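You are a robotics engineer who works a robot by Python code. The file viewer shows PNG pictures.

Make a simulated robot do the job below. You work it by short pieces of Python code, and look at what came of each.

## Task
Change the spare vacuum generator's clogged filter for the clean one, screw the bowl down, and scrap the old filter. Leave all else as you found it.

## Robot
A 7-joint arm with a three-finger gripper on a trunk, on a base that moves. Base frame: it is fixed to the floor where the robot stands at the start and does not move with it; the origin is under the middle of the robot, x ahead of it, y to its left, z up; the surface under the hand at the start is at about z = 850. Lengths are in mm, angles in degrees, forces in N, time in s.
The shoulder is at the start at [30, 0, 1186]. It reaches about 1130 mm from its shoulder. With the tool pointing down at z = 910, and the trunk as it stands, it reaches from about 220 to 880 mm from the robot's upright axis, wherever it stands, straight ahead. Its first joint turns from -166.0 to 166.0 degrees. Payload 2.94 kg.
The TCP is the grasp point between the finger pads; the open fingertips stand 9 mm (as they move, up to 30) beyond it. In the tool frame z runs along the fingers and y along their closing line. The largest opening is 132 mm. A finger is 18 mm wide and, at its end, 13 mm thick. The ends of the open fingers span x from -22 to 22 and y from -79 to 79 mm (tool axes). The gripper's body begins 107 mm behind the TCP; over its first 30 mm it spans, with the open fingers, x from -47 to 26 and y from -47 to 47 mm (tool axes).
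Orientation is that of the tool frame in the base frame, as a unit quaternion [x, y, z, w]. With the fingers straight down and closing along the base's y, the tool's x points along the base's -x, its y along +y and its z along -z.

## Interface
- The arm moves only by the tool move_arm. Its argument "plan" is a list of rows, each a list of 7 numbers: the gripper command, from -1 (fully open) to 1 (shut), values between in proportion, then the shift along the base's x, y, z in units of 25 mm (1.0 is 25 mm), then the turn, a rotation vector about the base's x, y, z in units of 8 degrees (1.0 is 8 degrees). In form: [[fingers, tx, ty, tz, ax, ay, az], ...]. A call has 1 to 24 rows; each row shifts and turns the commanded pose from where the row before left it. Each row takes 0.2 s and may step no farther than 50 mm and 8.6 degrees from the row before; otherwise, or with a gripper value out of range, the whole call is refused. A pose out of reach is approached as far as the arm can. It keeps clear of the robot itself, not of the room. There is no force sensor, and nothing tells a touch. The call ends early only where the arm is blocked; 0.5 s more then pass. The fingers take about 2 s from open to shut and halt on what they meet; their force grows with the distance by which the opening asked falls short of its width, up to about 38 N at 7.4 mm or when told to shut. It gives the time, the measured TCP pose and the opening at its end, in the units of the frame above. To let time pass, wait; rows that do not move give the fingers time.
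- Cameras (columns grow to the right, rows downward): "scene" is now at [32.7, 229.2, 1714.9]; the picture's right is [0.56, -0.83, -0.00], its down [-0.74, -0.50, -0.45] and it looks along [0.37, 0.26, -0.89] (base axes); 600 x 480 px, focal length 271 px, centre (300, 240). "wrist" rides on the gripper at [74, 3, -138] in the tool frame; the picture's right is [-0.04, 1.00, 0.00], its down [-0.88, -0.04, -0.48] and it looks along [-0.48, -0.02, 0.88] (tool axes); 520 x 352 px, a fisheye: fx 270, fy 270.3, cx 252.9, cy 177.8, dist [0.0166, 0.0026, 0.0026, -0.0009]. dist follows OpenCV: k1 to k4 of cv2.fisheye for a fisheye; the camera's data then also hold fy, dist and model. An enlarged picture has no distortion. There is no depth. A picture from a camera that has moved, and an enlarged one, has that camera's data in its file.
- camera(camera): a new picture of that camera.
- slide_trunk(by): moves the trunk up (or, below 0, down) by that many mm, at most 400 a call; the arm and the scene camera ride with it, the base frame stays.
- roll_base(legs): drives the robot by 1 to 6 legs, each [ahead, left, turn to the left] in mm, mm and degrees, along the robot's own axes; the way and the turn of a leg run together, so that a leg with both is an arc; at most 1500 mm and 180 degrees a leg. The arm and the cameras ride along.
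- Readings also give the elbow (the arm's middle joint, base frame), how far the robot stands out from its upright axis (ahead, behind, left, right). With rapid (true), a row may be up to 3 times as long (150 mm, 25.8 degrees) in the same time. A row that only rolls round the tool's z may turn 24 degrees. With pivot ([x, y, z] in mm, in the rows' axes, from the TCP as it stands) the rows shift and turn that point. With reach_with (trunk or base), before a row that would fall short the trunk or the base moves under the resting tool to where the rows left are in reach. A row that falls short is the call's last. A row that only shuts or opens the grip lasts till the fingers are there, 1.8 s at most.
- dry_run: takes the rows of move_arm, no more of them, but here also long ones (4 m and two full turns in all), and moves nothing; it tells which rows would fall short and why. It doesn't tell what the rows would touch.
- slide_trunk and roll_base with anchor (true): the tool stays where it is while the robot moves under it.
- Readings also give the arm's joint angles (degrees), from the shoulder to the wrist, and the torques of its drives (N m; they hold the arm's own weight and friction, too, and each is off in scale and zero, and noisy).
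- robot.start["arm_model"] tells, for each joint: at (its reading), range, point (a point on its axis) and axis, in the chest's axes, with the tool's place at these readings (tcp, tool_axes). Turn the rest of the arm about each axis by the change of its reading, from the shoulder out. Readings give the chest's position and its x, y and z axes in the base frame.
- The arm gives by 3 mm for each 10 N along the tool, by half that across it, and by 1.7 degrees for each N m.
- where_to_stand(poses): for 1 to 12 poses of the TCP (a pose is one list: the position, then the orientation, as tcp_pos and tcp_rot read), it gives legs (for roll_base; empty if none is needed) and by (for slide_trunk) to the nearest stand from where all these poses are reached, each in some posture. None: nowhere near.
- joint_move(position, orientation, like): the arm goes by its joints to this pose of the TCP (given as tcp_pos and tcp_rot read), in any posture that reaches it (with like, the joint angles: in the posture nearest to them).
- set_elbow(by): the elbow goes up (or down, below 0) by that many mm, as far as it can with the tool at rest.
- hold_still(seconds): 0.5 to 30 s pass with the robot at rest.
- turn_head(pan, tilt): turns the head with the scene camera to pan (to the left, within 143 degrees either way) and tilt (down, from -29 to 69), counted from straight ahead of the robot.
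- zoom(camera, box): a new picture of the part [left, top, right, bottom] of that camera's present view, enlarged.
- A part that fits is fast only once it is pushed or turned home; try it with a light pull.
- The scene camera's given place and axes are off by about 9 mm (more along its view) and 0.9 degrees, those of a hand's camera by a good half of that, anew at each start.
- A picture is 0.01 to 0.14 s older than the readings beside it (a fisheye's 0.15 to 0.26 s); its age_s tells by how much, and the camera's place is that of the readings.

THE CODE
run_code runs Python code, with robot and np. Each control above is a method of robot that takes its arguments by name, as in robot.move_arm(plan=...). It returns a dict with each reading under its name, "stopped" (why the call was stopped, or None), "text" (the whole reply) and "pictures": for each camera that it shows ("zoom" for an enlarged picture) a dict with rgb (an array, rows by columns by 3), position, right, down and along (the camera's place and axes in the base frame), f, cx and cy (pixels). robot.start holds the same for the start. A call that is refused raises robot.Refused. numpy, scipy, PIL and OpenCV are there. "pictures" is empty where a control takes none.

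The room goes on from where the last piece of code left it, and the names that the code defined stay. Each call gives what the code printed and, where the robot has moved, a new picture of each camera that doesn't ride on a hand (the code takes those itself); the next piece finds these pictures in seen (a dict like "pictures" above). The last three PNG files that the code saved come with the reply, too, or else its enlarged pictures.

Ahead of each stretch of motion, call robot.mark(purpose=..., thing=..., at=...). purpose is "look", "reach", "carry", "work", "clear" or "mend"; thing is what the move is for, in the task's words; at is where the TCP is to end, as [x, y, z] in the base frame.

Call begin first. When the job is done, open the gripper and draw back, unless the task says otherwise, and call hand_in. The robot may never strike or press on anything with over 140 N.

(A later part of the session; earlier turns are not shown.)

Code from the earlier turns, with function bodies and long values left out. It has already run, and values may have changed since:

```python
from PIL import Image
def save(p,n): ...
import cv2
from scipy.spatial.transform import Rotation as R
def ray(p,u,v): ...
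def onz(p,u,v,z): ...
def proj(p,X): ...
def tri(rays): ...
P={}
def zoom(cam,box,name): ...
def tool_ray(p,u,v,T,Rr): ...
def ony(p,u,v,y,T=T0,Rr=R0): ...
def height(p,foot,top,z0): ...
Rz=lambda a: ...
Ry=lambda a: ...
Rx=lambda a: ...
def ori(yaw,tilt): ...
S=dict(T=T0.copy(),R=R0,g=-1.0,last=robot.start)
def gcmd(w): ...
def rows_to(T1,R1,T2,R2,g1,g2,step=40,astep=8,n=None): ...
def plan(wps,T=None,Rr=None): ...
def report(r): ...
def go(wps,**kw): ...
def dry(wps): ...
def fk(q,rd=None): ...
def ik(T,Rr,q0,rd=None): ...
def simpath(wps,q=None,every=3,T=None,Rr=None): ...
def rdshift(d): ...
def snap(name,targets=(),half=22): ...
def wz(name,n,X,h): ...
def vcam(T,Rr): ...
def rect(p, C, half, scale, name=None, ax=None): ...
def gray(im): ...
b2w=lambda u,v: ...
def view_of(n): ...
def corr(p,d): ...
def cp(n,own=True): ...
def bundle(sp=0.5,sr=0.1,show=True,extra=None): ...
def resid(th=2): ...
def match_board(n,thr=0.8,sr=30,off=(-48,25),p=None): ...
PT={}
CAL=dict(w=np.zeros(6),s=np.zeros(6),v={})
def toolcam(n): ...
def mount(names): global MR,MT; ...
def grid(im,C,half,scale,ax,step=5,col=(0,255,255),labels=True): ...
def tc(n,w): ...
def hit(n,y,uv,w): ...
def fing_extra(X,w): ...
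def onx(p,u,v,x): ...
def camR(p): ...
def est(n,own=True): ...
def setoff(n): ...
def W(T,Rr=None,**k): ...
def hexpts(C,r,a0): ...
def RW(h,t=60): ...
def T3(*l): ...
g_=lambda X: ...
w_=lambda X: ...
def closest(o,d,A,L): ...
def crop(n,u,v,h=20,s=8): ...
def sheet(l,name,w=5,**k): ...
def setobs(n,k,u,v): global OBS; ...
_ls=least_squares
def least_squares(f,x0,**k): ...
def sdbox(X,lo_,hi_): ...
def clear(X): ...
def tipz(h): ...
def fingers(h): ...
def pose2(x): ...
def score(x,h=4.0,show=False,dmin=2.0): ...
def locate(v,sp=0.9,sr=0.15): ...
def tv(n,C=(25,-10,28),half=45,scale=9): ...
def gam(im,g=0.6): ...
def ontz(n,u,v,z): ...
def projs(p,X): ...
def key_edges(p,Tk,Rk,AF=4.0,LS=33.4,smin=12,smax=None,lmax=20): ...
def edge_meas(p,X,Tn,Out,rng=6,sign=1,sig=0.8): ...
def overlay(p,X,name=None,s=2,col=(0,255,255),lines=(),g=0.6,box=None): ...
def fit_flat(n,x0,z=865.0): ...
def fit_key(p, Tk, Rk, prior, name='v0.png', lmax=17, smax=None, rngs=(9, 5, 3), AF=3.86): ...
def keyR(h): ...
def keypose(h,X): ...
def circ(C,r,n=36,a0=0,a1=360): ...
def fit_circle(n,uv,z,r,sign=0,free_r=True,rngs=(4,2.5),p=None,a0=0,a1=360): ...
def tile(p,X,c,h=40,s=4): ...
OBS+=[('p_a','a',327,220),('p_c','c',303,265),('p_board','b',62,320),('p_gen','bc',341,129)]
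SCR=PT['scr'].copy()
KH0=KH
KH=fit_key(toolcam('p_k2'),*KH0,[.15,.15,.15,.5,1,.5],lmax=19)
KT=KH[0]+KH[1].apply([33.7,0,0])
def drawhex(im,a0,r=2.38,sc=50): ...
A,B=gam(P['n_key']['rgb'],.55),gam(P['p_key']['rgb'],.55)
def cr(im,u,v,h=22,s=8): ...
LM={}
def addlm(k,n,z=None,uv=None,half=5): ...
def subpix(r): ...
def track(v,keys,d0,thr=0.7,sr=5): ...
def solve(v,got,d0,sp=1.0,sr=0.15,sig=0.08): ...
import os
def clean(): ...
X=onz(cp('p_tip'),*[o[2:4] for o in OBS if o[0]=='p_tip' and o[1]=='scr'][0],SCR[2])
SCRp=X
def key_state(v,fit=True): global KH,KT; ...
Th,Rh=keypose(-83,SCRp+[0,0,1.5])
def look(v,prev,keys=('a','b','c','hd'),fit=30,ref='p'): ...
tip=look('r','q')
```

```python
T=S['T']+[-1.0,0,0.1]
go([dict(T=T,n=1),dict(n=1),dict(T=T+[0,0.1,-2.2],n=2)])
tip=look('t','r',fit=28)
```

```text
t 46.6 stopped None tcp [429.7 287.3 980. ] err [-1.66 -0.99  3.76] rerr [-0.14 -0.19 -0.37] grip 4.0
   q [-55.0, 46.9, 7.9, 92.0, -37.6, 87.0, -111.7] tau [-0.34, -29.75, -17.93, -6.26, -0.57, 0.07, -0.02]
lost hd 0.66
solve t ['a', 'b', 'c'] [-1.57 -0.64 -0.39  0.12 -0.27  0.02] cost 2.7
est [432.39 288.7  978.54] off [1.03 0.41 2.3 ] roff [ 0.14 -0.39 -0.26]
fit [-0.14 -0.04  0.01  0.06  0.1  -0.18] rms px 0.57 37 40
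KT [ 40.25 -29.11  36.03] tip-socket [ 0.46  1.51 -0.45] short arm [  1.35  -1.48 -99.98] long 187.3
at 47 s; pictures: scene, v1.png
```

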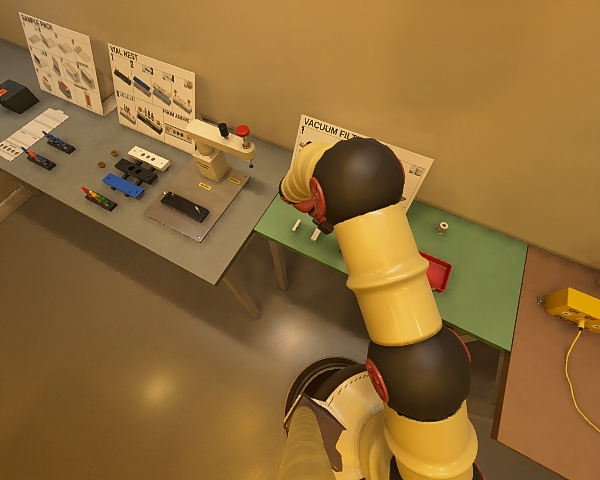

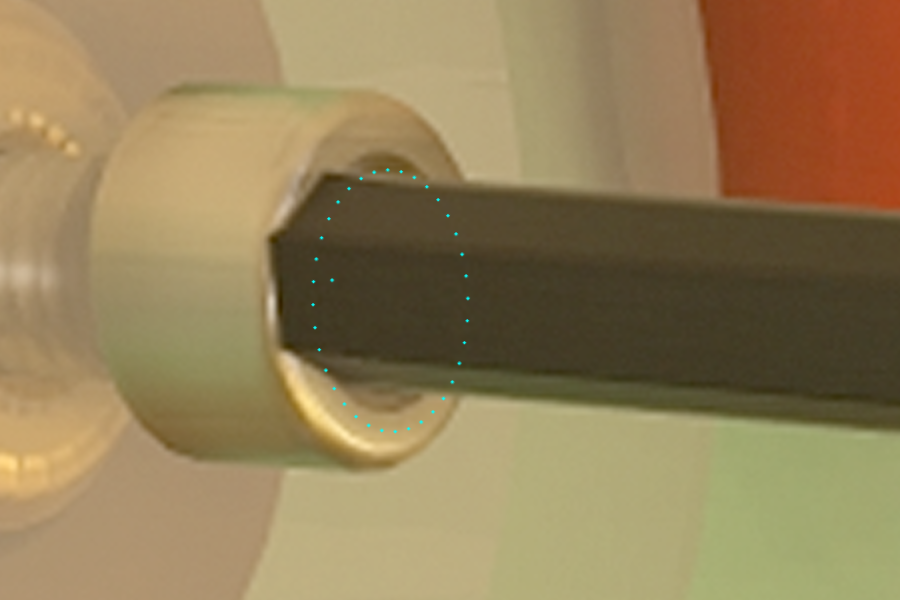

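```python
def head_edges(p,C,r=4.03,hh=4.9):
    d=p['position']-C; az=np.degrees(np.arctan2(d[1],d[0])); X=[];Tn=[];O=[]
    for sg in (1,-1):
        o=Rz(az+sg*88.5).apply([1,0,0])
        for z in np.linspace(1.0,4.0,7): X.append(C+r*o-[0,0,z]);Tn.append([0,0,1]);O.append(o)
    a,b,c=circ(C-[0,0,hh],r,14,az-70,az+80)
    return np.vstack([X,a]),np.vstack([Tn,b]),np.vstack([O,c-[0,0,1]])
def fit_head(n,C0,free=False,par=[4.03,4.9],rngs=(7,3)):
    p=cp(n); x=np.r_[C0[:2],par]; mk=lambda x:head_edges(p,np.array([x[0],x[1],C0[2]]),x[2],x[3])
    w=np.array([.01,.01,3,30]) if not free else np.array([30,30,.1,.1])
    x0=x.copy()
    for rng in rngs:
        m,nn,ok=edge_meas(p,*mk(x),rng=rng,sign=0)
        s=_ls(lambda x:np.r_[((projs(p,mk(x)[0])-m)*nn).sum(1)[ok],(x-x0)*w*10],x,loss='cauchy',f_scale=0.5); x=s.x
    print('head',n,x,'rms',round(np.sqrt(np.mean(s.fun[:-4]**2)),2),ok.sum()); return x,mk(x)[0]
x,X=fit_head('p_tip',SCRp,free=True); HP=list(x[2:]); t0=tile(cp('p_tip'),X,proj(cp('p_tip'),SCRp-[0,0,2]),h=70,s=3); tl=[t0]
def tip_on_plane(v,z=0):
    x,X=fit_head(v+'_k2',SCRp,par=HP); C=np.array([x[0],x[1],SCRp[2]]); T,Rr=est(v); tip=T+Rr.apply(KT); p=cp(v+'_k2')
    e=onz(p,*proj(p,tip),C[2]+z); print(v,'tip-head by model',tip-C,' if at z=%g:'%z,e-C,'along ray',round(np.linalg.norm(e-p['position'])-np.linalg.norm(tip-p['position']),2)); return tile(p,np.vstack([X,circ(C,2.78)[0],[tip]]),proj(p,C-[0,0,1]),h=70,s=3)
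for v in 'qrt': tl.append(tip_on_plane(v))
Image.fromarray(np.hstack(tl)).save('v1.png')
```

```text
head p_tip [474.76 275.64   4.06   4.99] rms 0.77 24
head q_k2 [474.77 275.84   4.06   4.99] rms 1.02 23
q tip-head by model [ 0.32 -1.91  1.74]  if at z=0: [ 0.19 -4.11  0.  ] along ray 2.81
head r_k2 [474.8  275.86   4.06   4.99] rms 0.93 24
r tip-head by model [ 0.94 -0.32 -0.13]  if at z=0: [ 0.94 -0.15  0.  ] along ray -0.21
head t_k2 [475.14 275.86   4.06   4.99] rms 1.09 27
t tip-head by model [ 0.08  1.29 -0.45]  if at z=0: [0.13 1.86 0.  ] along ray -0.73
at 47 s; pictures: v1.png
```

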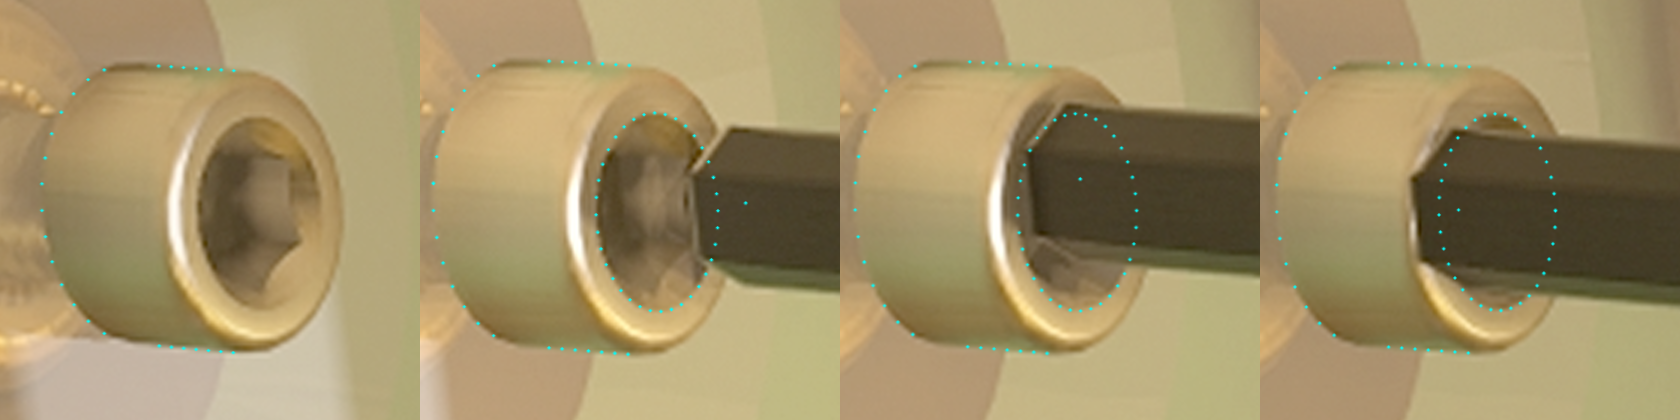

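```python
d=KT-toolcam('t')['position']; d/=np.linalg.norm(d); KH=(KH[0]-0.73*d,KH[1]); KT=KH[0]+KH[1].apply([33.7,0,0])
def look(v,prev,keys=('a','b','c'),fit=28,z=0):
    snap(v); d0=CAL['v'][prev]; solve(v,track(v,keys,d0),(d0+CAL['v']['t'])/2); setoff(v); tip=key_state(v,fit=fit); clean()
    t=tip_on_plane(v,z); Image.fromarray(np.hstack([cv2.resize(t,(700,700),interpolation=cv2.INTER_CUBIC),cv2.resize(gam(P[v+'_k2']['rgb']),(700,700),interpolation=cv2.INTER_CUBIC)])).save('v1.png'); return tip
T=S['T']+[0,0,1.1]
go([dict(T=T,n=1),dict(T=T+[-0.1,-1.7,0],n=2),dict(n=1)])
tip=look('u','t')
```

```text
t 47.5 stopped None tcp [431.  285.2 979.1] err [-0.26 -1.39  1.76] rerr [0.19 0.07 0.03] grip 4.0
   q [-54.8, 46.3, 8.1, 92.7, -37.7, 86.4, -112.0] tau [-0.03, -31.99, -19.05, -6.34, -0.82, 1.46, 0.08]
solve u ['a', 'b', 'c'] [-2.13  0.85 -2.32 -0.04 -0.35  0.13] cost 3.8
est [432.88 288.24 979.01] off [1.62 1.65 1.68] roff [ 0.4   0.06 -0.18]
fit [ 0.06 -0.01  0.14  0.04  0.27  0.07] rms px 0.61 39 40
KT [ 40.33 -29.03  35.36] tip-socket [0.64 1.85 0.02] short arm [  0.5   -1.49 -99.99] long 187.3
head u_k2 [474.96 275.68   4.06   4.99] rms 0.8 24
u tip-head by model [0.44 1.81 0.02]  if at z=0: [0.43 1.81 0.  ] along ray 0.02
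at 47 s; pictures: scene, v1.png
```

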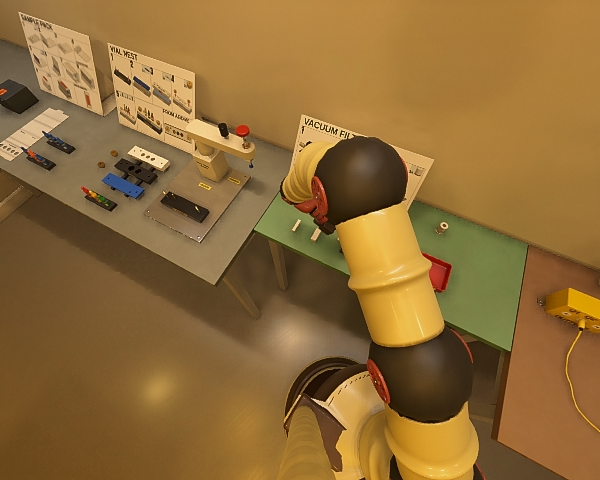

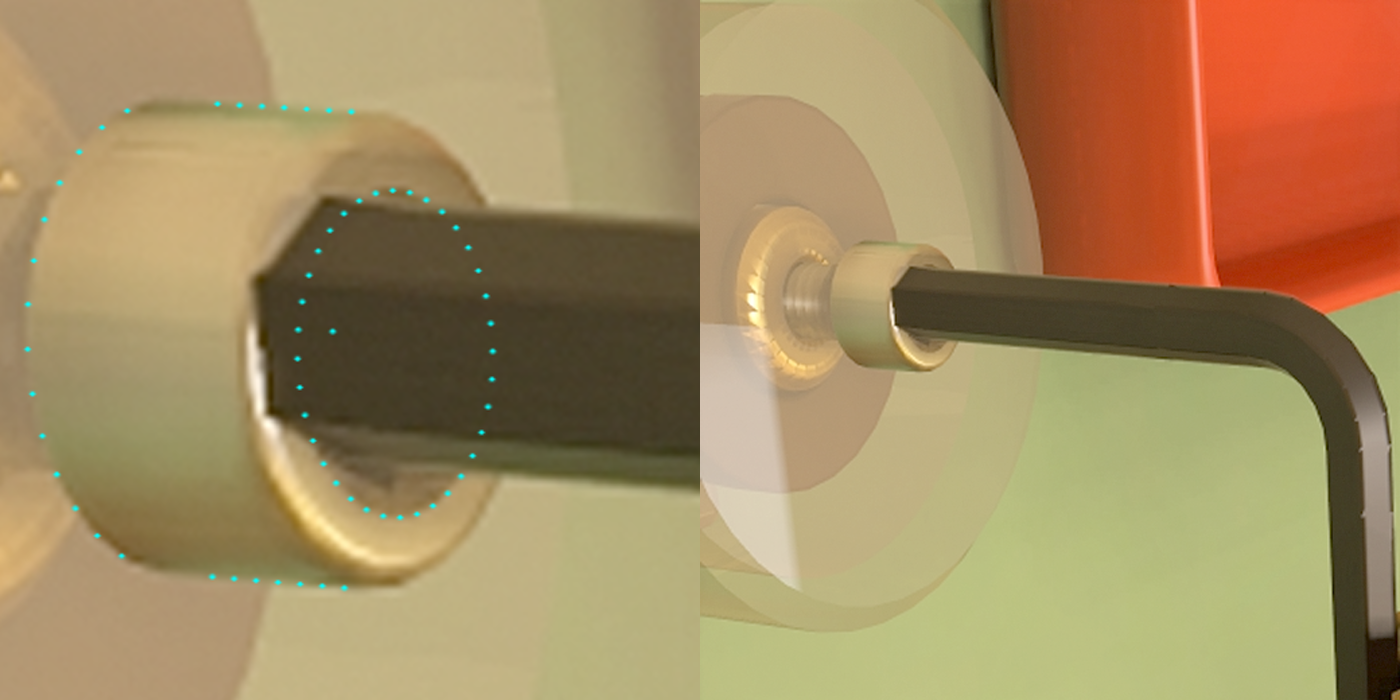

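```python
go([dict(T=S['T']+[-0.2,0,1.5],n=1),dict(n=1)])
tip=look('v','u',z=0.5)
```

```text
t 48.0 stopped None tcp [431.9 286.2 980.4] err [ 0.84 -0.39  1.56] rerr [ 0.08  0.2  -0.19] grip 4.0
   q [-54.8, 46.3, 8.0, 92.6, -37.6, 86.6, -112.2] tau [-0.45, -33.71, -19.66, -6.55, -0.78, 1.83, 0.06]
solve v ['a', 'b', 'c'] [-3.43 -1.09 -1.4   0.1  -0.39  0.11] cost 2.1
est [432.51 286.09 978.78] off [ 1.45 -0.49 -0.05] roff [ 0.52  0.11 -0.22]
fit [ 0.05 -0.01  0.13 -0.1   0.4   0.25] rms px 0.61 40 40
KT [ 40.2  -29.02  35.47] tip-socket [ 0.1  -0.35 -0.31] short arm [  0.07  -2.04 -99.98] long 187.4
head v_k2 [474.66 275.38   4.06   4.99] rms 0.89 25
v tip-head by model [ 0.21 -0.1  -0.31]  if at z=0.5: [0.28 0.96 0.5 ] along ray -1.33
at 48 s; pictures: scene, v_Lc.png, v_k2.png, v1.png
```

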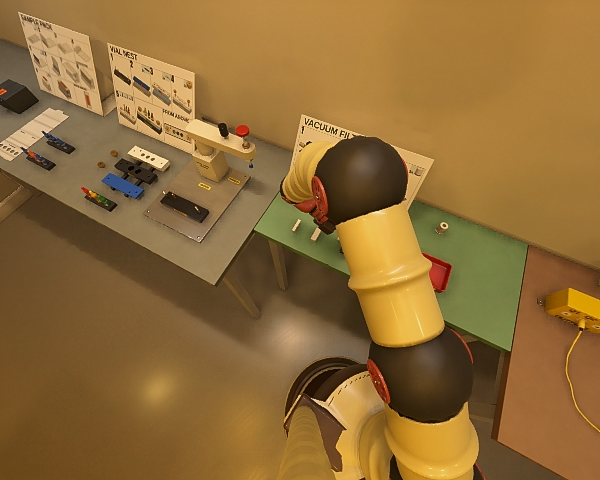

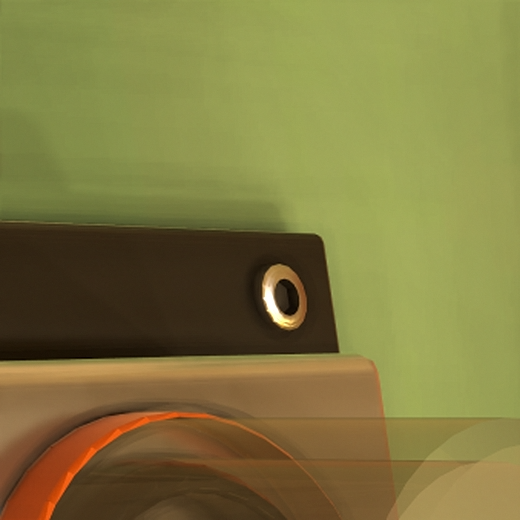

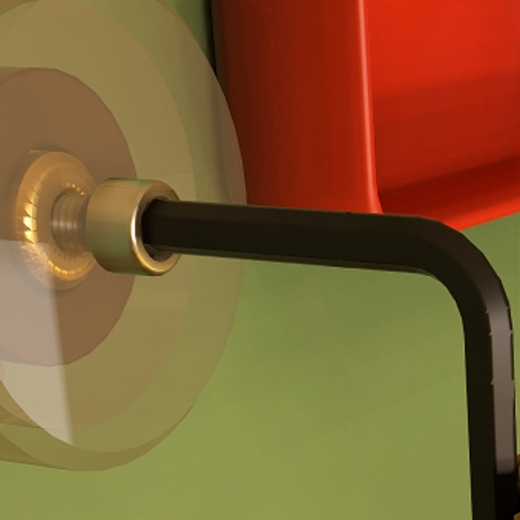

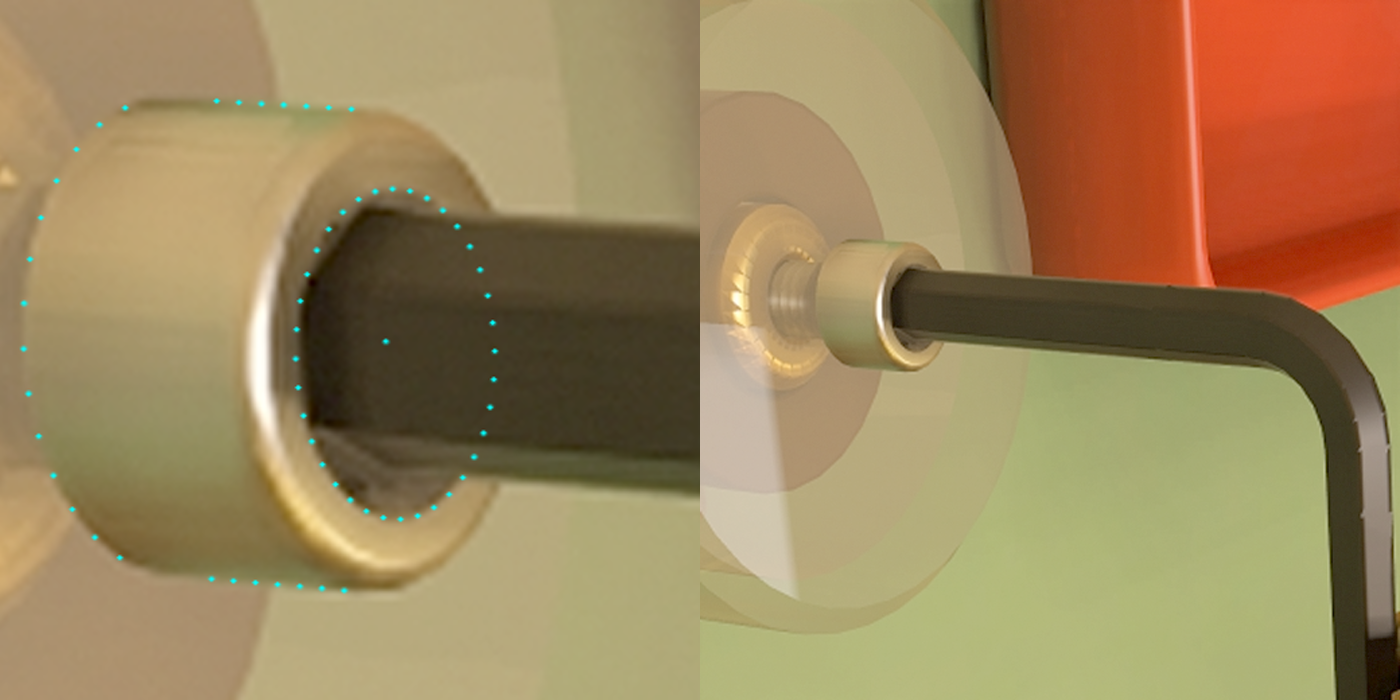

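```python
go([dict(T=S['T']+[-0.1,-0.2,-4.2],n=3),dict(n=1)])
tip=look('x','v',z=-2,fit=27)
```

```text
t 49.1 stopped None tcp [430.4 284.3 977.3] err [-0.56 -2.09  2.66] rerr [ 0.25  0.02 -0.07] grip 4.0
   q [-54.9, 46.3, 8.3, 92.8, -37.8, 86.0, -111.6] tau [-1.21, -30.95, -18.95, -6.18, -0.16, 1.77, 0.0]
solve x ['a', 'b', 'c'] [-2.61 -0.61  0.75  0.03 -0.37 -0.03] cost 1.7
est [432.29 285.16 976.06] off [ 1.33 -1.23  1.42] roff [ 0.57 -0.08 -0.02]
fit [-0.   -0.01  0.06  0.41  1.87  0.54] rms px 0.32 36 40
KT [ 39.87 -28.49  36.35] tip-socket [-0.11 -2.18 -2.86] short arm [ -0.1   -5.31 -99.86] long 187.2
head x_k2 [474.82 275.57   4.06   4.99] rms 0.75 23
x tip-head by model [-0.17 -2.11 -2.86]  if at z=-2: [-0.1  -1.05 -2.  ] along ray -1.36
at 49 s; pictures: scene, v1.png
```

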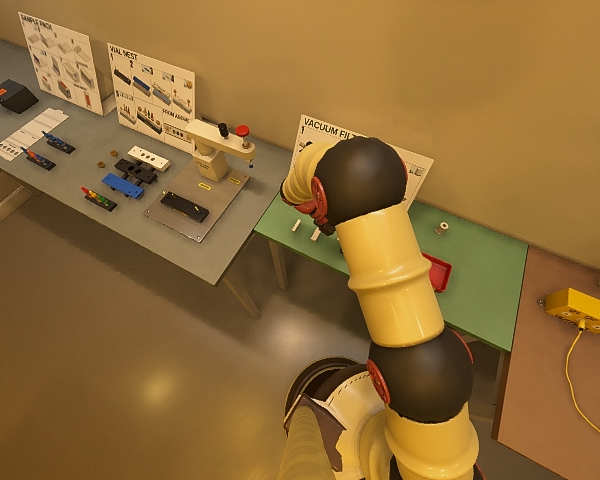

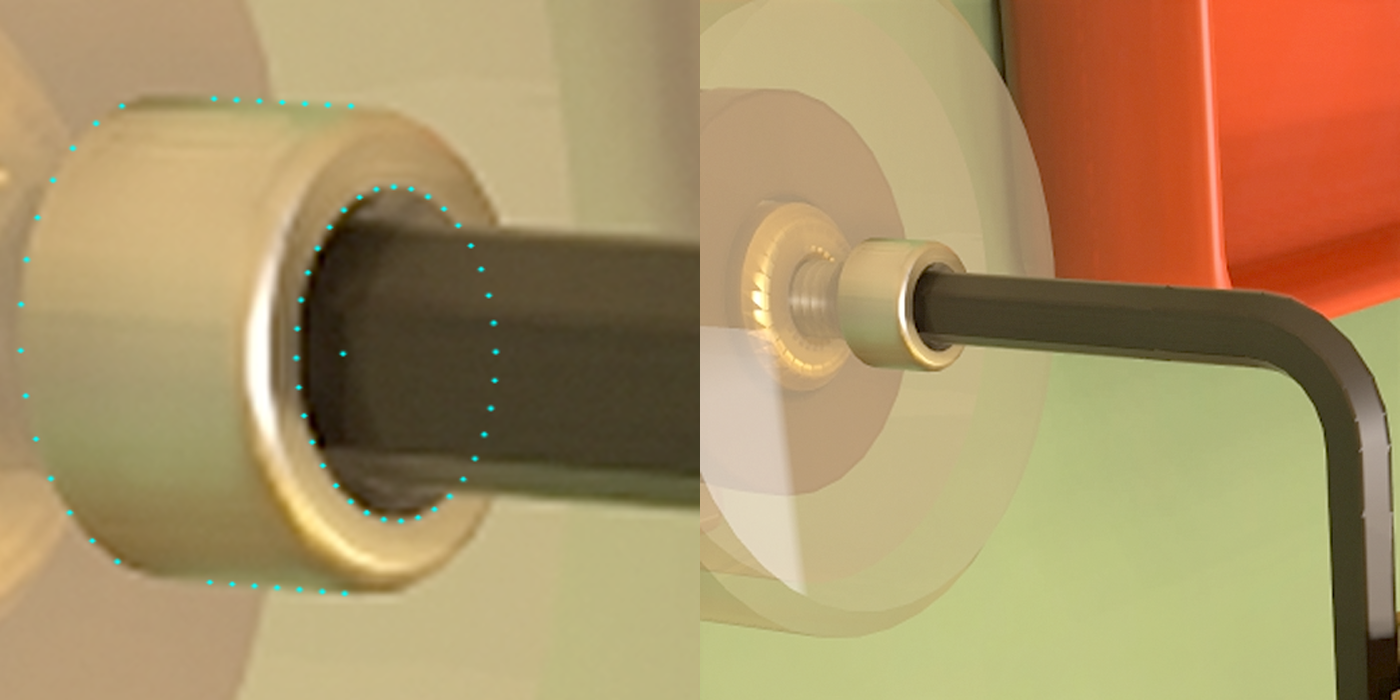

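```python
KH=fit_key(toolcam('v_k2'),KH0[0]-0.73*d,KH0[1],[.15,.15,.15,.5,1,.5],lmax=19,smax=28,name=None); KT=KH[0]+KH[1].apply([33.7,0,0]); print(KT)
T,Rr=est('x'); print(T+Rr.apply(KT)-SCRp)
def swing(deg,dT=(0,0,0),step=4.0):
    pv=S['T']+S['R'].apply(KT); n=int(np.ceil(abs(deg)/step)); wp=[]
    for i in range(1,n+1):
        Q=Rz(deg*i/n); wp.append(dict(T=pv+np.array(dT)*i/n+Q.apply(S['T']-pv),R=Q*S['R'],n=1))
    return go(wp)
swing(24,(0,0.3,-0.7))
snap('y',[('k2',(220,100),30),('gen',SCR+[0,0,-45],95),('key',(245,120),55)])
clean(); save(P['y'],'v0.png'); Image.fromarray(cv2.resize(gam(P['y_k2']['rgb']),(900,900),interpolation=cv2.INTER_CUBIC)).save('v1.png')
```

```text
fit [ 0.01 -0.22  0.08  0.99  2.61  0.62] rms px 0.37 38 40
[ 39.76 -28.42  37.38]
[-0.07 -3.12 -3.3 ]
t 50.8 stopped None tcp [429.9 268.3 976.8] err [ 0.59 -0.04  2.86] rerr [-0.39 -0.25 -0.37] grip 4.0
   q [-59.8, 37.7, 13.5, 106.0, -54.9, 73.8, -110.6] tau [-2.12, -27.18, -17.19, -5.57, -0.43, 0.55, -0.13]
at 51 s; pictures: scene, v0.png, v1.png
```

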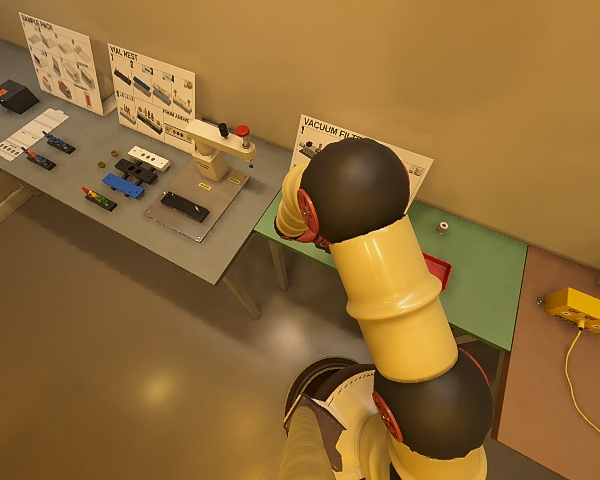

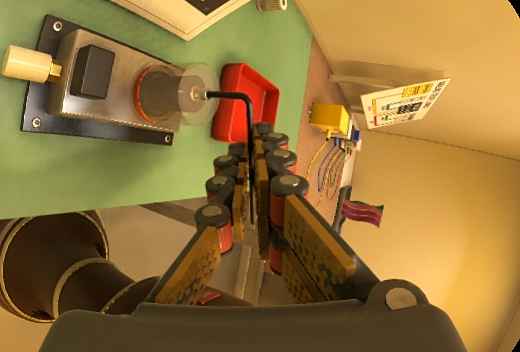

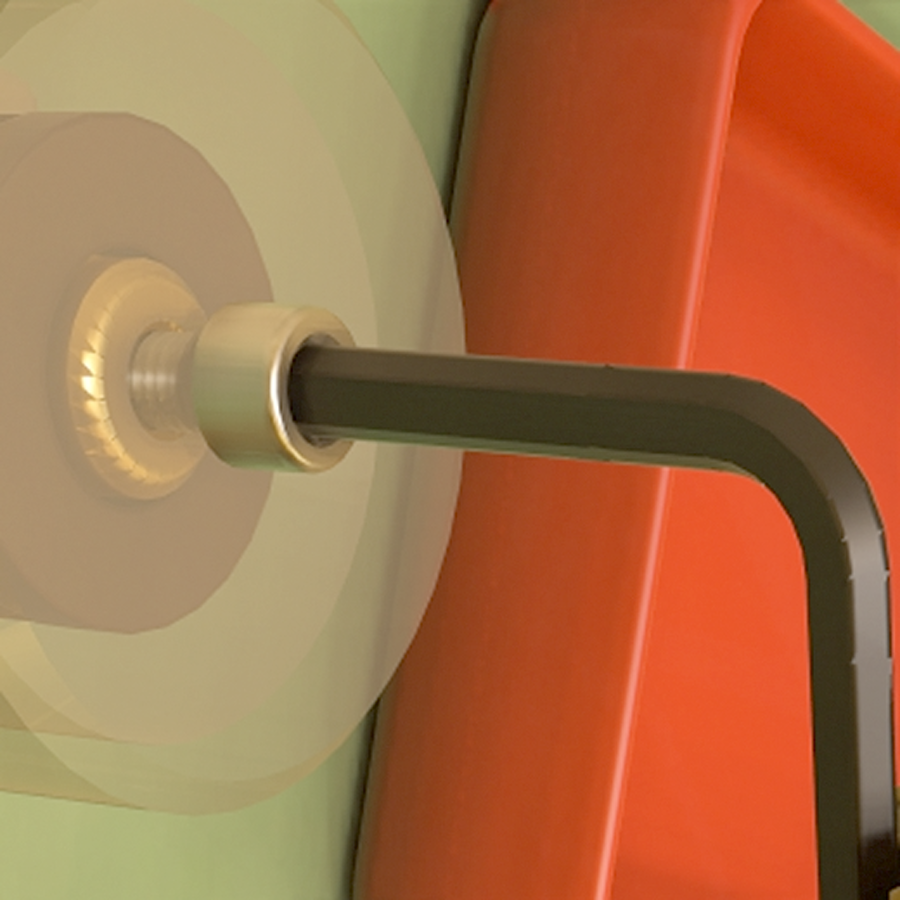

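```python
KH=(np.array([40.05,-0.1,19.0]),KH0[1]*R.from_rotvec([1,-1,0],degrees=True))
KHu=fit_key(toolcam('u_k2'),*KH,[.3,.3,.3,.5,1,.5],lmax=19,name=None,rngs=(6,3)); print(KHu[0],KHu[0]+KHu[1].apply([33.7,0,0]))
def head_in_hand(v):
    # head centre in the tool frame, taken to lie on the short arm's axis
    CAL['v'].setdefault(v,CAL['v']['x']); p=cp(v+'_k2'); T,Rr=est(v)
    K=fit_key(toolcam(v+'_k2'),*KHu,[.5,.5,.3,1,.3,1],lmax=19,smax=25,name=None,rngs=(7,3))
    A=T+Rr.apply(K[0]); D=(Rr*K[1]).apply([1,0,0]); C0=A+D*31.2
    x,X=fit_head(v+'_k2',C0,par=HP,rngs=(12,7,3)); C=np.array([x[0],x[1],C0[2]]); Y,r=tri([ray(p,*proj(p,C)),(A,D)])
    print(v,'depth',round(33.7-(Y-A)@D,2),'miss',round(r[0]*2,2),'axis',D*100); return tile(p,X,proj(p,C),h=70,s=4)
KH=KHu; KT=KH[0]+KH[1].apply([33.7,0,0])
Image.fromarray(np.hstack([head_in_hand(v) for v in 'xy'])).save('v1.png')
```

```text
fit [-0.32 -0.24 -0.04 -0.13  0.76 -0.1 ] rms px 0.51 45 48
[40.29  0.2  18.89] [ 40.3  -29.11  35.52]
fit [-0.13 -0.02  0.25  0.33  0.02  0.31] rms px 0.51 38 40
head x_k2 [474.79 275.12   4.07   4.99] rms 0.87 24
x depth 2.26 miss 0.04 axis [  0.17  -1.15 -99.99]
fit [ 0.13  0.04 -0.2  -0.6   0.11 -0.2 ] rms px 0.78 37 40
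head y_k2 [475.41 273.66   4.07   4.99] rms 0.99 24
y depth 3.02 miss 0.01 axis [  1.94  -1.54 -99.97]
at 51 s; pictures: v1.png
```

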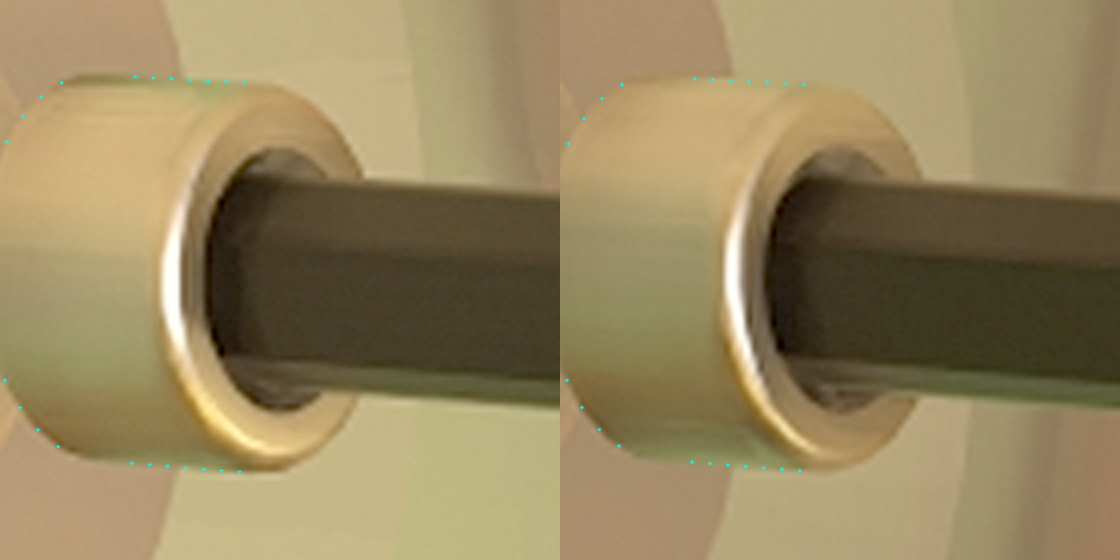

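```python
pv=S['T']+S['R'].apply(KT)
r=dry([dict(T=pv+Rz(a).apply(S['T']-pv),R=Rz(a)*S['R']) for a in range(6,67,6)])
swing(60,(0,0,0.3),step=5)
snap('z',[('k2',(220,100),30),('key',(245,120),55)])
clean(); save(P['z'],'v0.png'); Image.fromarray(np.hstack([head_in_hand('z'),cv2.resize(gam(P['z_k2']['rgb']),(560,560),interpolation=cv2.INTER_CUBIC)])).save('v1.png')
```

```text
every row is in reach
t 53.8 stopped None tcp [456.5 235.2 975.7] err [-0.79  0.81  1.46] rerr [ 0.31 -0.25 -0.21] grip 4.0
   q [-49.2, 18.1, 29.2, 134.9, -134.5, 63.4, -87.6] tau [-1.04, -17.81, -12.68, -1.76, 0.09, 1.03, -0.04]
fit [-0.16 -0.05  0.12 -1.05  0.07 -0.9 ] rms px 0.97 39 40
head z_k2 [474.42 276.23   4.01   4.99] rms 1.16 24
z depth 3.19 miss 0.01 axis [  1.87   2.71 -99.95]
at 54 s; pictures: scene, v0.png, v1.png
```

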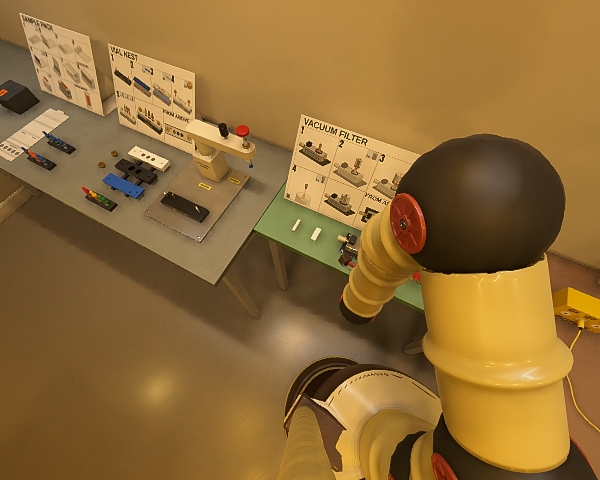

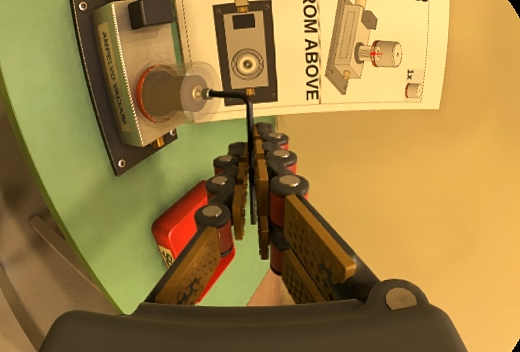

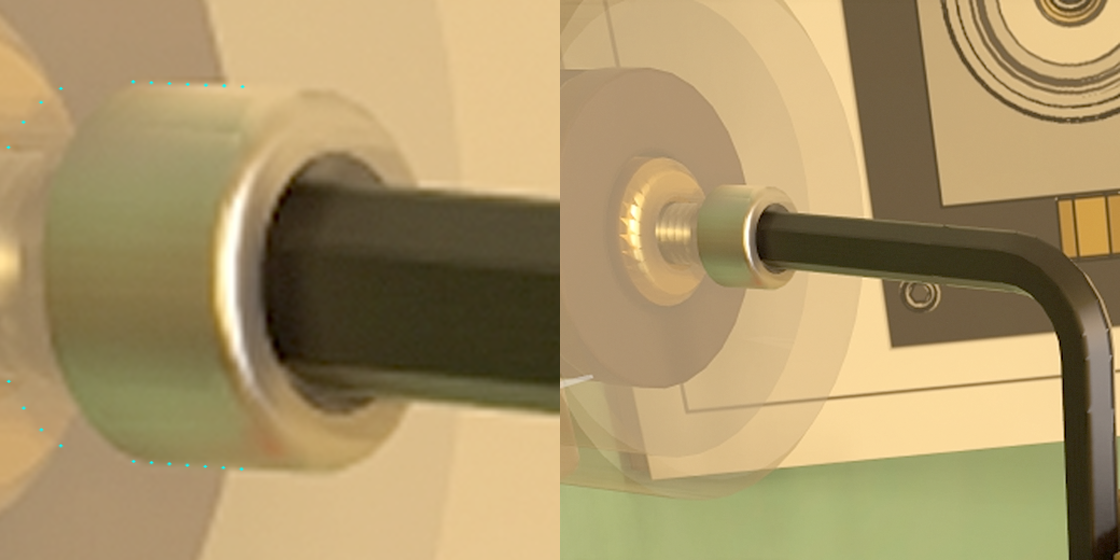

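```python
robot.mark(purpose='carry',thing='hex key',at=[398,498,881])
go([dict(T=S['T']+[0,0,16],n=3)])
snap('aa',[('k2',(220,100),30),('scr',SCR,22),('board',(300,55),55)])
CAL['v']['aa']=CAL['v']['x']*0.5
clean(); save(P['aa_k2'],'v0.png'); save(P['aa_scr'],'v2.png')
Image.fromarray(gam(rect(cp('aa_scr'),SCR,12,35),.7)).save('v1.png')
```

```text
t 54.8 stopped None tcp [456.1 233.3 992.4] err [-1.19 -1.09  2.16] rerr [ 0.11 -0.   -0.04] grip 4.0
   q [-49.2, 15.4, 27.8, 136.3, -133.5, 61.3, -90.1] tau [-0.78, -18.17, -14.15, -2.91, -0.01, 1.96, 0.02]
at 55 s; pictures: scene, v0.png, v2.png, v1.png
```

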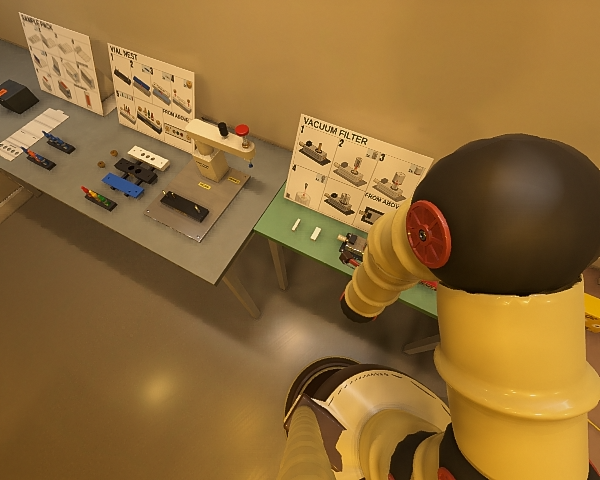

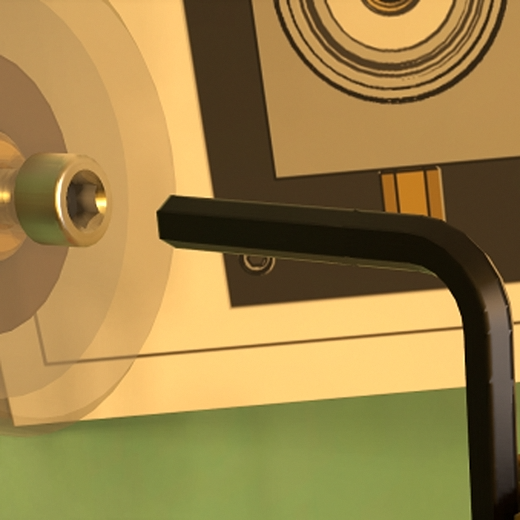

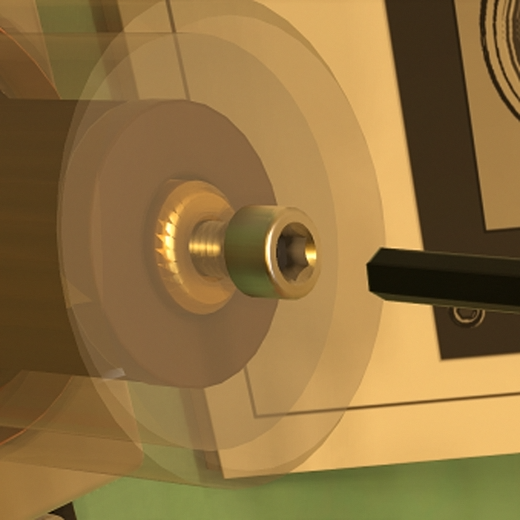

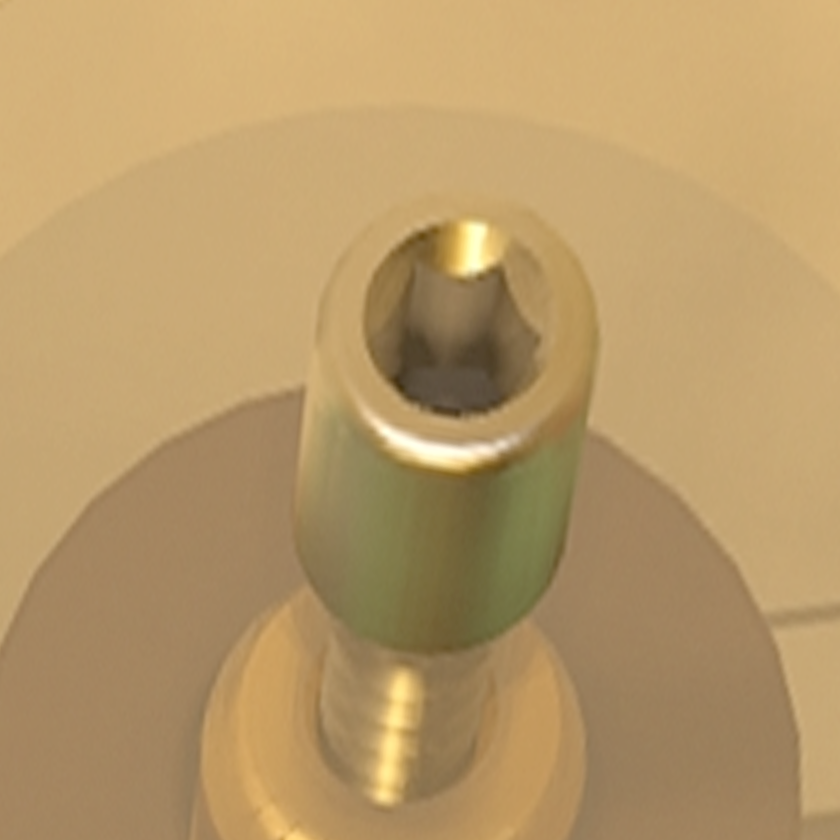

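```python
KH=fit_key(toolcam('aa_k2'),KHu[0],KHu[1]*R.from_rotvec([-1,4.5,0],degrees=True),[.3,.3,.3,1,3,1],lmax=19,name=None,rngs=(9,5,3)); KT=KH[0]+KH[1].apply([33.7,0,0]); print(KH[0],KT,(KHu[1].inv()*KH[1]).as_rotvec(degrees=True))
Tk,Rk=S['key_home']; Rp=Rk*KH[1].inv(); Tp=Tk-Rp.apply(KH[0]); print(Tp)
Rm=R.from_matrix(np.array([[.7071,0,.7071],[0,-1,0],[.7071,0,-.7071]]).T); Rm=Rz(-15)*Rm
S['off']=np.array([-0.5,-1,1.5]); S['roff']=R.identity()
wp=[dict(T=[425,360,1000],R=Rm),W(Tp+[0,0,14],Rp)]
q=simpath(wp,every=3); dry(wp)
keypts=np.array([KH[0]+KH[1].apply([0,s,0]) for s in range(0,93,23)]+[KT])
def check(wp,pts):
    rows,_,_,_=plan(wp); T=S['T'].copy(); Rr=S['R']; out=[]
    for row in rows:
        T=T+25*np.array(row[1:4]); Rr=R.from_rotvec(8*np.array(row[4:7]),degrees=True)*Rr
        X=T+Rr.apply(pts); c=clear(X); c['bowl']=np.maximum(np.hypot(*(X[:,:2]-SCR[:2]).T)-21,X[:,2]-937).min(); k=min(c,key=c.get); out.append('%s %.0f'%(k,c[k]))
    print(out)
check(wp,np.vstack([keypts,fingers(2),[[95,0,-138]]]))
```

```text
fit [ 0.26 -0.05  0.02  0.08 -0.5   0.27] rms px 0.65 46 48
[40.34 -0.03 19.02] [ 40.16 -28.1   37.66] [-0.91  4.01  0.28]
[396.79 498.22 880.14]
0 [455. 244. 991.] [ -51.   16.   28.  134. -129.   60.  -85.] 0.0 wrist [ 220.  241. 1119.]
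3 [447. 273. 993.] [ -57.   17.   26.  129. -113.   56.  -72.] 0.0 wrist [ 218.  295. 1130.]
6 [440. 302. 995.] [-60.  18.  24. 124. -99.  52. -60.] 0.0 wrist [ 222.  343. 1147.]
9 [432. 331. 998.] [-62.  18.  22. 119. -87.  49. -49.] 0.0 wrist [ 231.  381. 1168.]
12 [ 425.  360. 1000.] [-62.  18.  21. 115. -77.  45. -37.] 0.0 wrist [ 242.  409. 1190.]
15 [417. 402. 968.] [-63.  21.  23. 110. -72.  40. -19.] 0.0 wrist [ 251.  436. 1175.]
18 [408. 444. 936.] [-63.  23.  27. 104. -72.  34.   2.] 0.0 wrist [ 255.  456. 1155.]
21 [400. 485. 903.] [-64.  23.  34.  97. -76.  29.  28.] 0.0 wrist [ 253.  470. 1127.]
22 [397. 499. 893.] [-65.  22.  37.  94. -79.  27.  37.] 0.0 wrist [ 251.  475. 1116.]
every row is in reach
['bowl 16', 'bowl 21', 'bowl 26', 'bowl 28', 'bowl 29', 'bowl 26', 'bowl 27', 'bowl 29', 'bowl 29', 'bowl 31', 'bowl 38', 'bowl 44', 'bowl 51', 'bowl 57', 'sol 65', 'sil 65', 'sil 56', 'sil 50', 'sil 44', 'table 42', 'table 33', 'table 23', 'table 15']
at 55 s; pictures: scene
```

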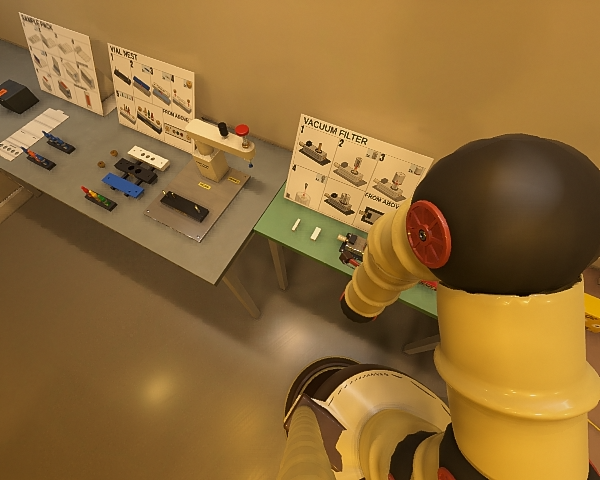

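```python
go(wp)
snap('ab',[('key',(245,120),55),('board',(105,130),100),('k2',(220,100),30)])
match_board('ab_board',sr=40); locate('ab'); setoff('ab')
KH=fit_key(toolcam('ab_k2'),*KH,[.2,.2,.2,1,2,1],lmax=19,name=None)
T,Rr=est('ab'); print('corner',T+Rr.apply(KH[0]),'home',Tk,(Rr*KH[1]*Rk.inv()).as_rotvec(degrees=True))
clean(); save(P['ab_key'],'v1.png')
```

```text
t 59.8 stopped None tcp [396.1 499.6 895.5] err [-1.19  0.38  2.86] rerr [-0.25  0.09  0.16] grip 4.0
   q [-65.2, 21.1, 38.0, 93.8, -77.6, 27.8, 36.0] tau [-0.91, -27.62, -20.86, -7.98, -0.66, 0.8, 0.14]
ab_board 33 27 [-46.37  21.99]
locate ab 27 [-1.03  0.22 -2.96  0.4   0.03 -0.79] cost 16.5 []
est [396.46 497.56 895.02] off [-0.82 -1.66  2.38] roff [-0.88 -0.38  0.48]
fit [-0.15 -0.17  0.11  1.06 -0.75  0.29] rms px 0.32 47 48
corner [414.13 459.3  880.19] home [414.15 460.23 864.5 ] [ 0.3  -0.93  0.78]
at 60 s; pictures: scene, v1.png
```

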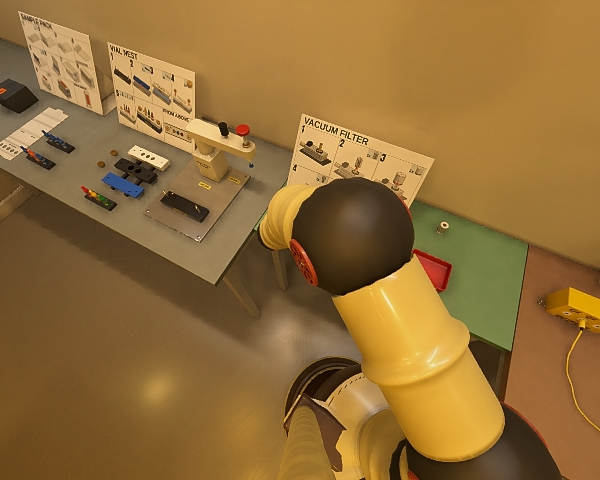

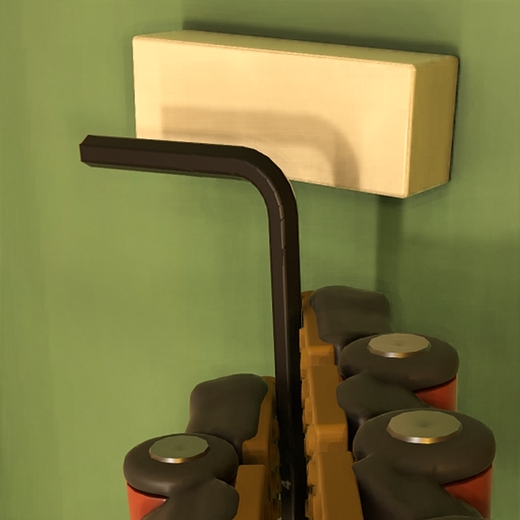

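```python
go([dict(T=S['T']+[0,0.5,-15.6],n=4),dict(g=gcmd(9.5),n=1)])
robot.mark(purpose='clear',thing='hex key',at=[380,495,910])
go([dict(T=S['T']-S['R'].apply([0,0,32]),n=3)])
snap('ac',[('key',(255,105),55)]); clean(); save(P['ac_key'],'v1.png')
```

```text
t 61.1 stopped None tcp [396.5 498.7 880.7] err [-0.79 -1.02  3.66] rerr [-0.06 -0.08  0.13] grip 9.7
   q [-65.2, 21.7, 40.2, 92.2, -80.4, 27.7, 39.2] tau [-0.38, -25.45, -19.25, -6.62, -0.37, 0.28, -0.04]
t 62.1 stopped None tcp [380.1 495.5 905.2] err [ 0.27 -1.28  1.5 ] rerr [-0.06 -0.08  0.13] grip 10.1
   q [-66.6, 18.5, 38.9, 95.6, -77.5, 28.4, 37.2] tau [-0.66, -25.94, -21.08, -7.98, -0.56, 0.75, 0.06]
at 62 s; pictures: scene, v1.png
```

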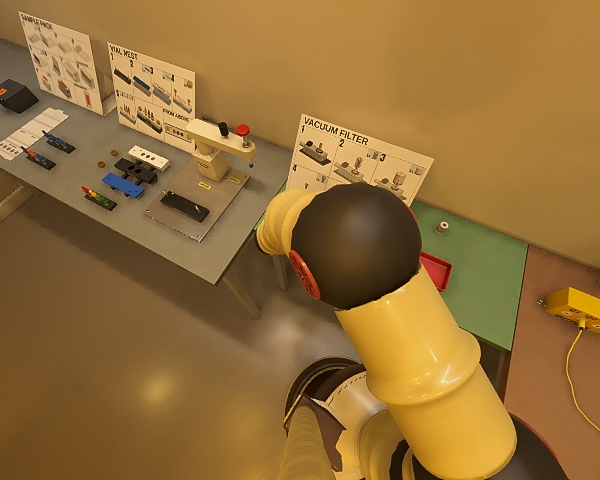

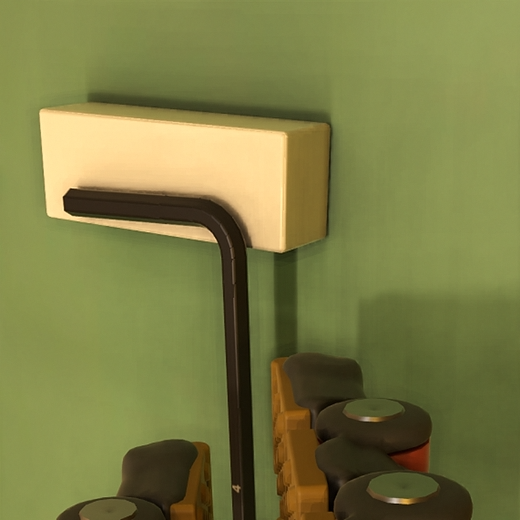

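```python
XO=6.5
def fingpose(yaw,ztip,C=None,h=4):
    C=SCR if C is None else C; Rr=ori(yaw,0); T=np.array([C[0],C[1],ztip+tipz(h)])-Rr.apply([XO,0,0]); return T,Rr
Y0=-220
Th,Rh=fingpose(Y0,SCR[2]+10)
S['off']=np.array([0,0,1.5]); S['roff']=R.identity()
wp=[dict(T=[405,420,975],R=ori(-60,15),g=gcmd(18)),dict(T=[450,320,992],R=ori(-145,4)),W(Th,Rh)]
q=simpath(wp,every=6); check(wp,np.vstack([fingers(9),[[95,0,-138]]]))
robot.mark(purpose='reach',thing='bowl screw',at=[float(x) for x in fingpose(Y0,932.6)[0]])
go(wp)
snap('ad',[('scr',SCR,30),('gen',SCR+[0,0,-60],100)]); clean(); save(P['ad'],'v0.png'); save(P['ad_scr'],'v1.png'); save(P['ad_gen'],'v2.png')
```

```text
0 [382. 489. 911.] [-66.  20.  36.  96. -69.  30.  35.] 0.0 wrist [ 241.  478. 1138.]
6 [397. 443. 954.] [-59.  23.  26.  93. -31.  43.  32.] 0.0 wrist [ 318.  494. 1205.]
12 [417. 393. 980.] [-50.  22.  23.  92. -13.  50.  52.] 0.0 wrist [ 403.  448. 1241.]
18 [442. 338. 989.] [-40.  18.  25.  96.  -3.  48.  82.] 0.0 wrist [ 454.  363. 1255.]
24 [458. 300. 985.] [-34.  15.  26.  99.   1.  43. 118.] 0.0 wrist [ 469.  304. 1252.]
30 [471. 271. 974.] [-31.  14.  27. 101.   0.  38. 161.] 0.0 wrist [ 471.  271. 1241.]
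['table 28', 'table 35', 'table 42', 'table 49', 'sil 55', 'sil 57', 'sil 61', 'sil 64', 'sil 66', 'sil 71', 'sil 71', 'sol 69', 'sol 65', 'sol 62', 'sol 60', 'bowl 54', 'bowl 47', 'bowl 41', 'bowl 33', 'bowl 23', 'bowl 25', 'bowl 23', 'bowl 21', 'bowl 19', 'bowl 18', 'bowl 16', 'bowl 14', 'bowl 12', 'bowl 11', 'bowl 9', 'bowl 7']
t 69.5 stopped None tcp [468.3 268.4 976.8] err [-2.4  -2.19  3.3 ] rerr [0.1  0.05 0.16] grip 18.0
   q [-31.4, 12.0, 28.8, 101.5, 0.3, 37.3, 161.1] tau [-1.0, -24.08, -20.62, -8.68, -0.14, -0.01, 0.15]
at 69 s; pictures: scene, v0.png, v1.png, v2.png
```

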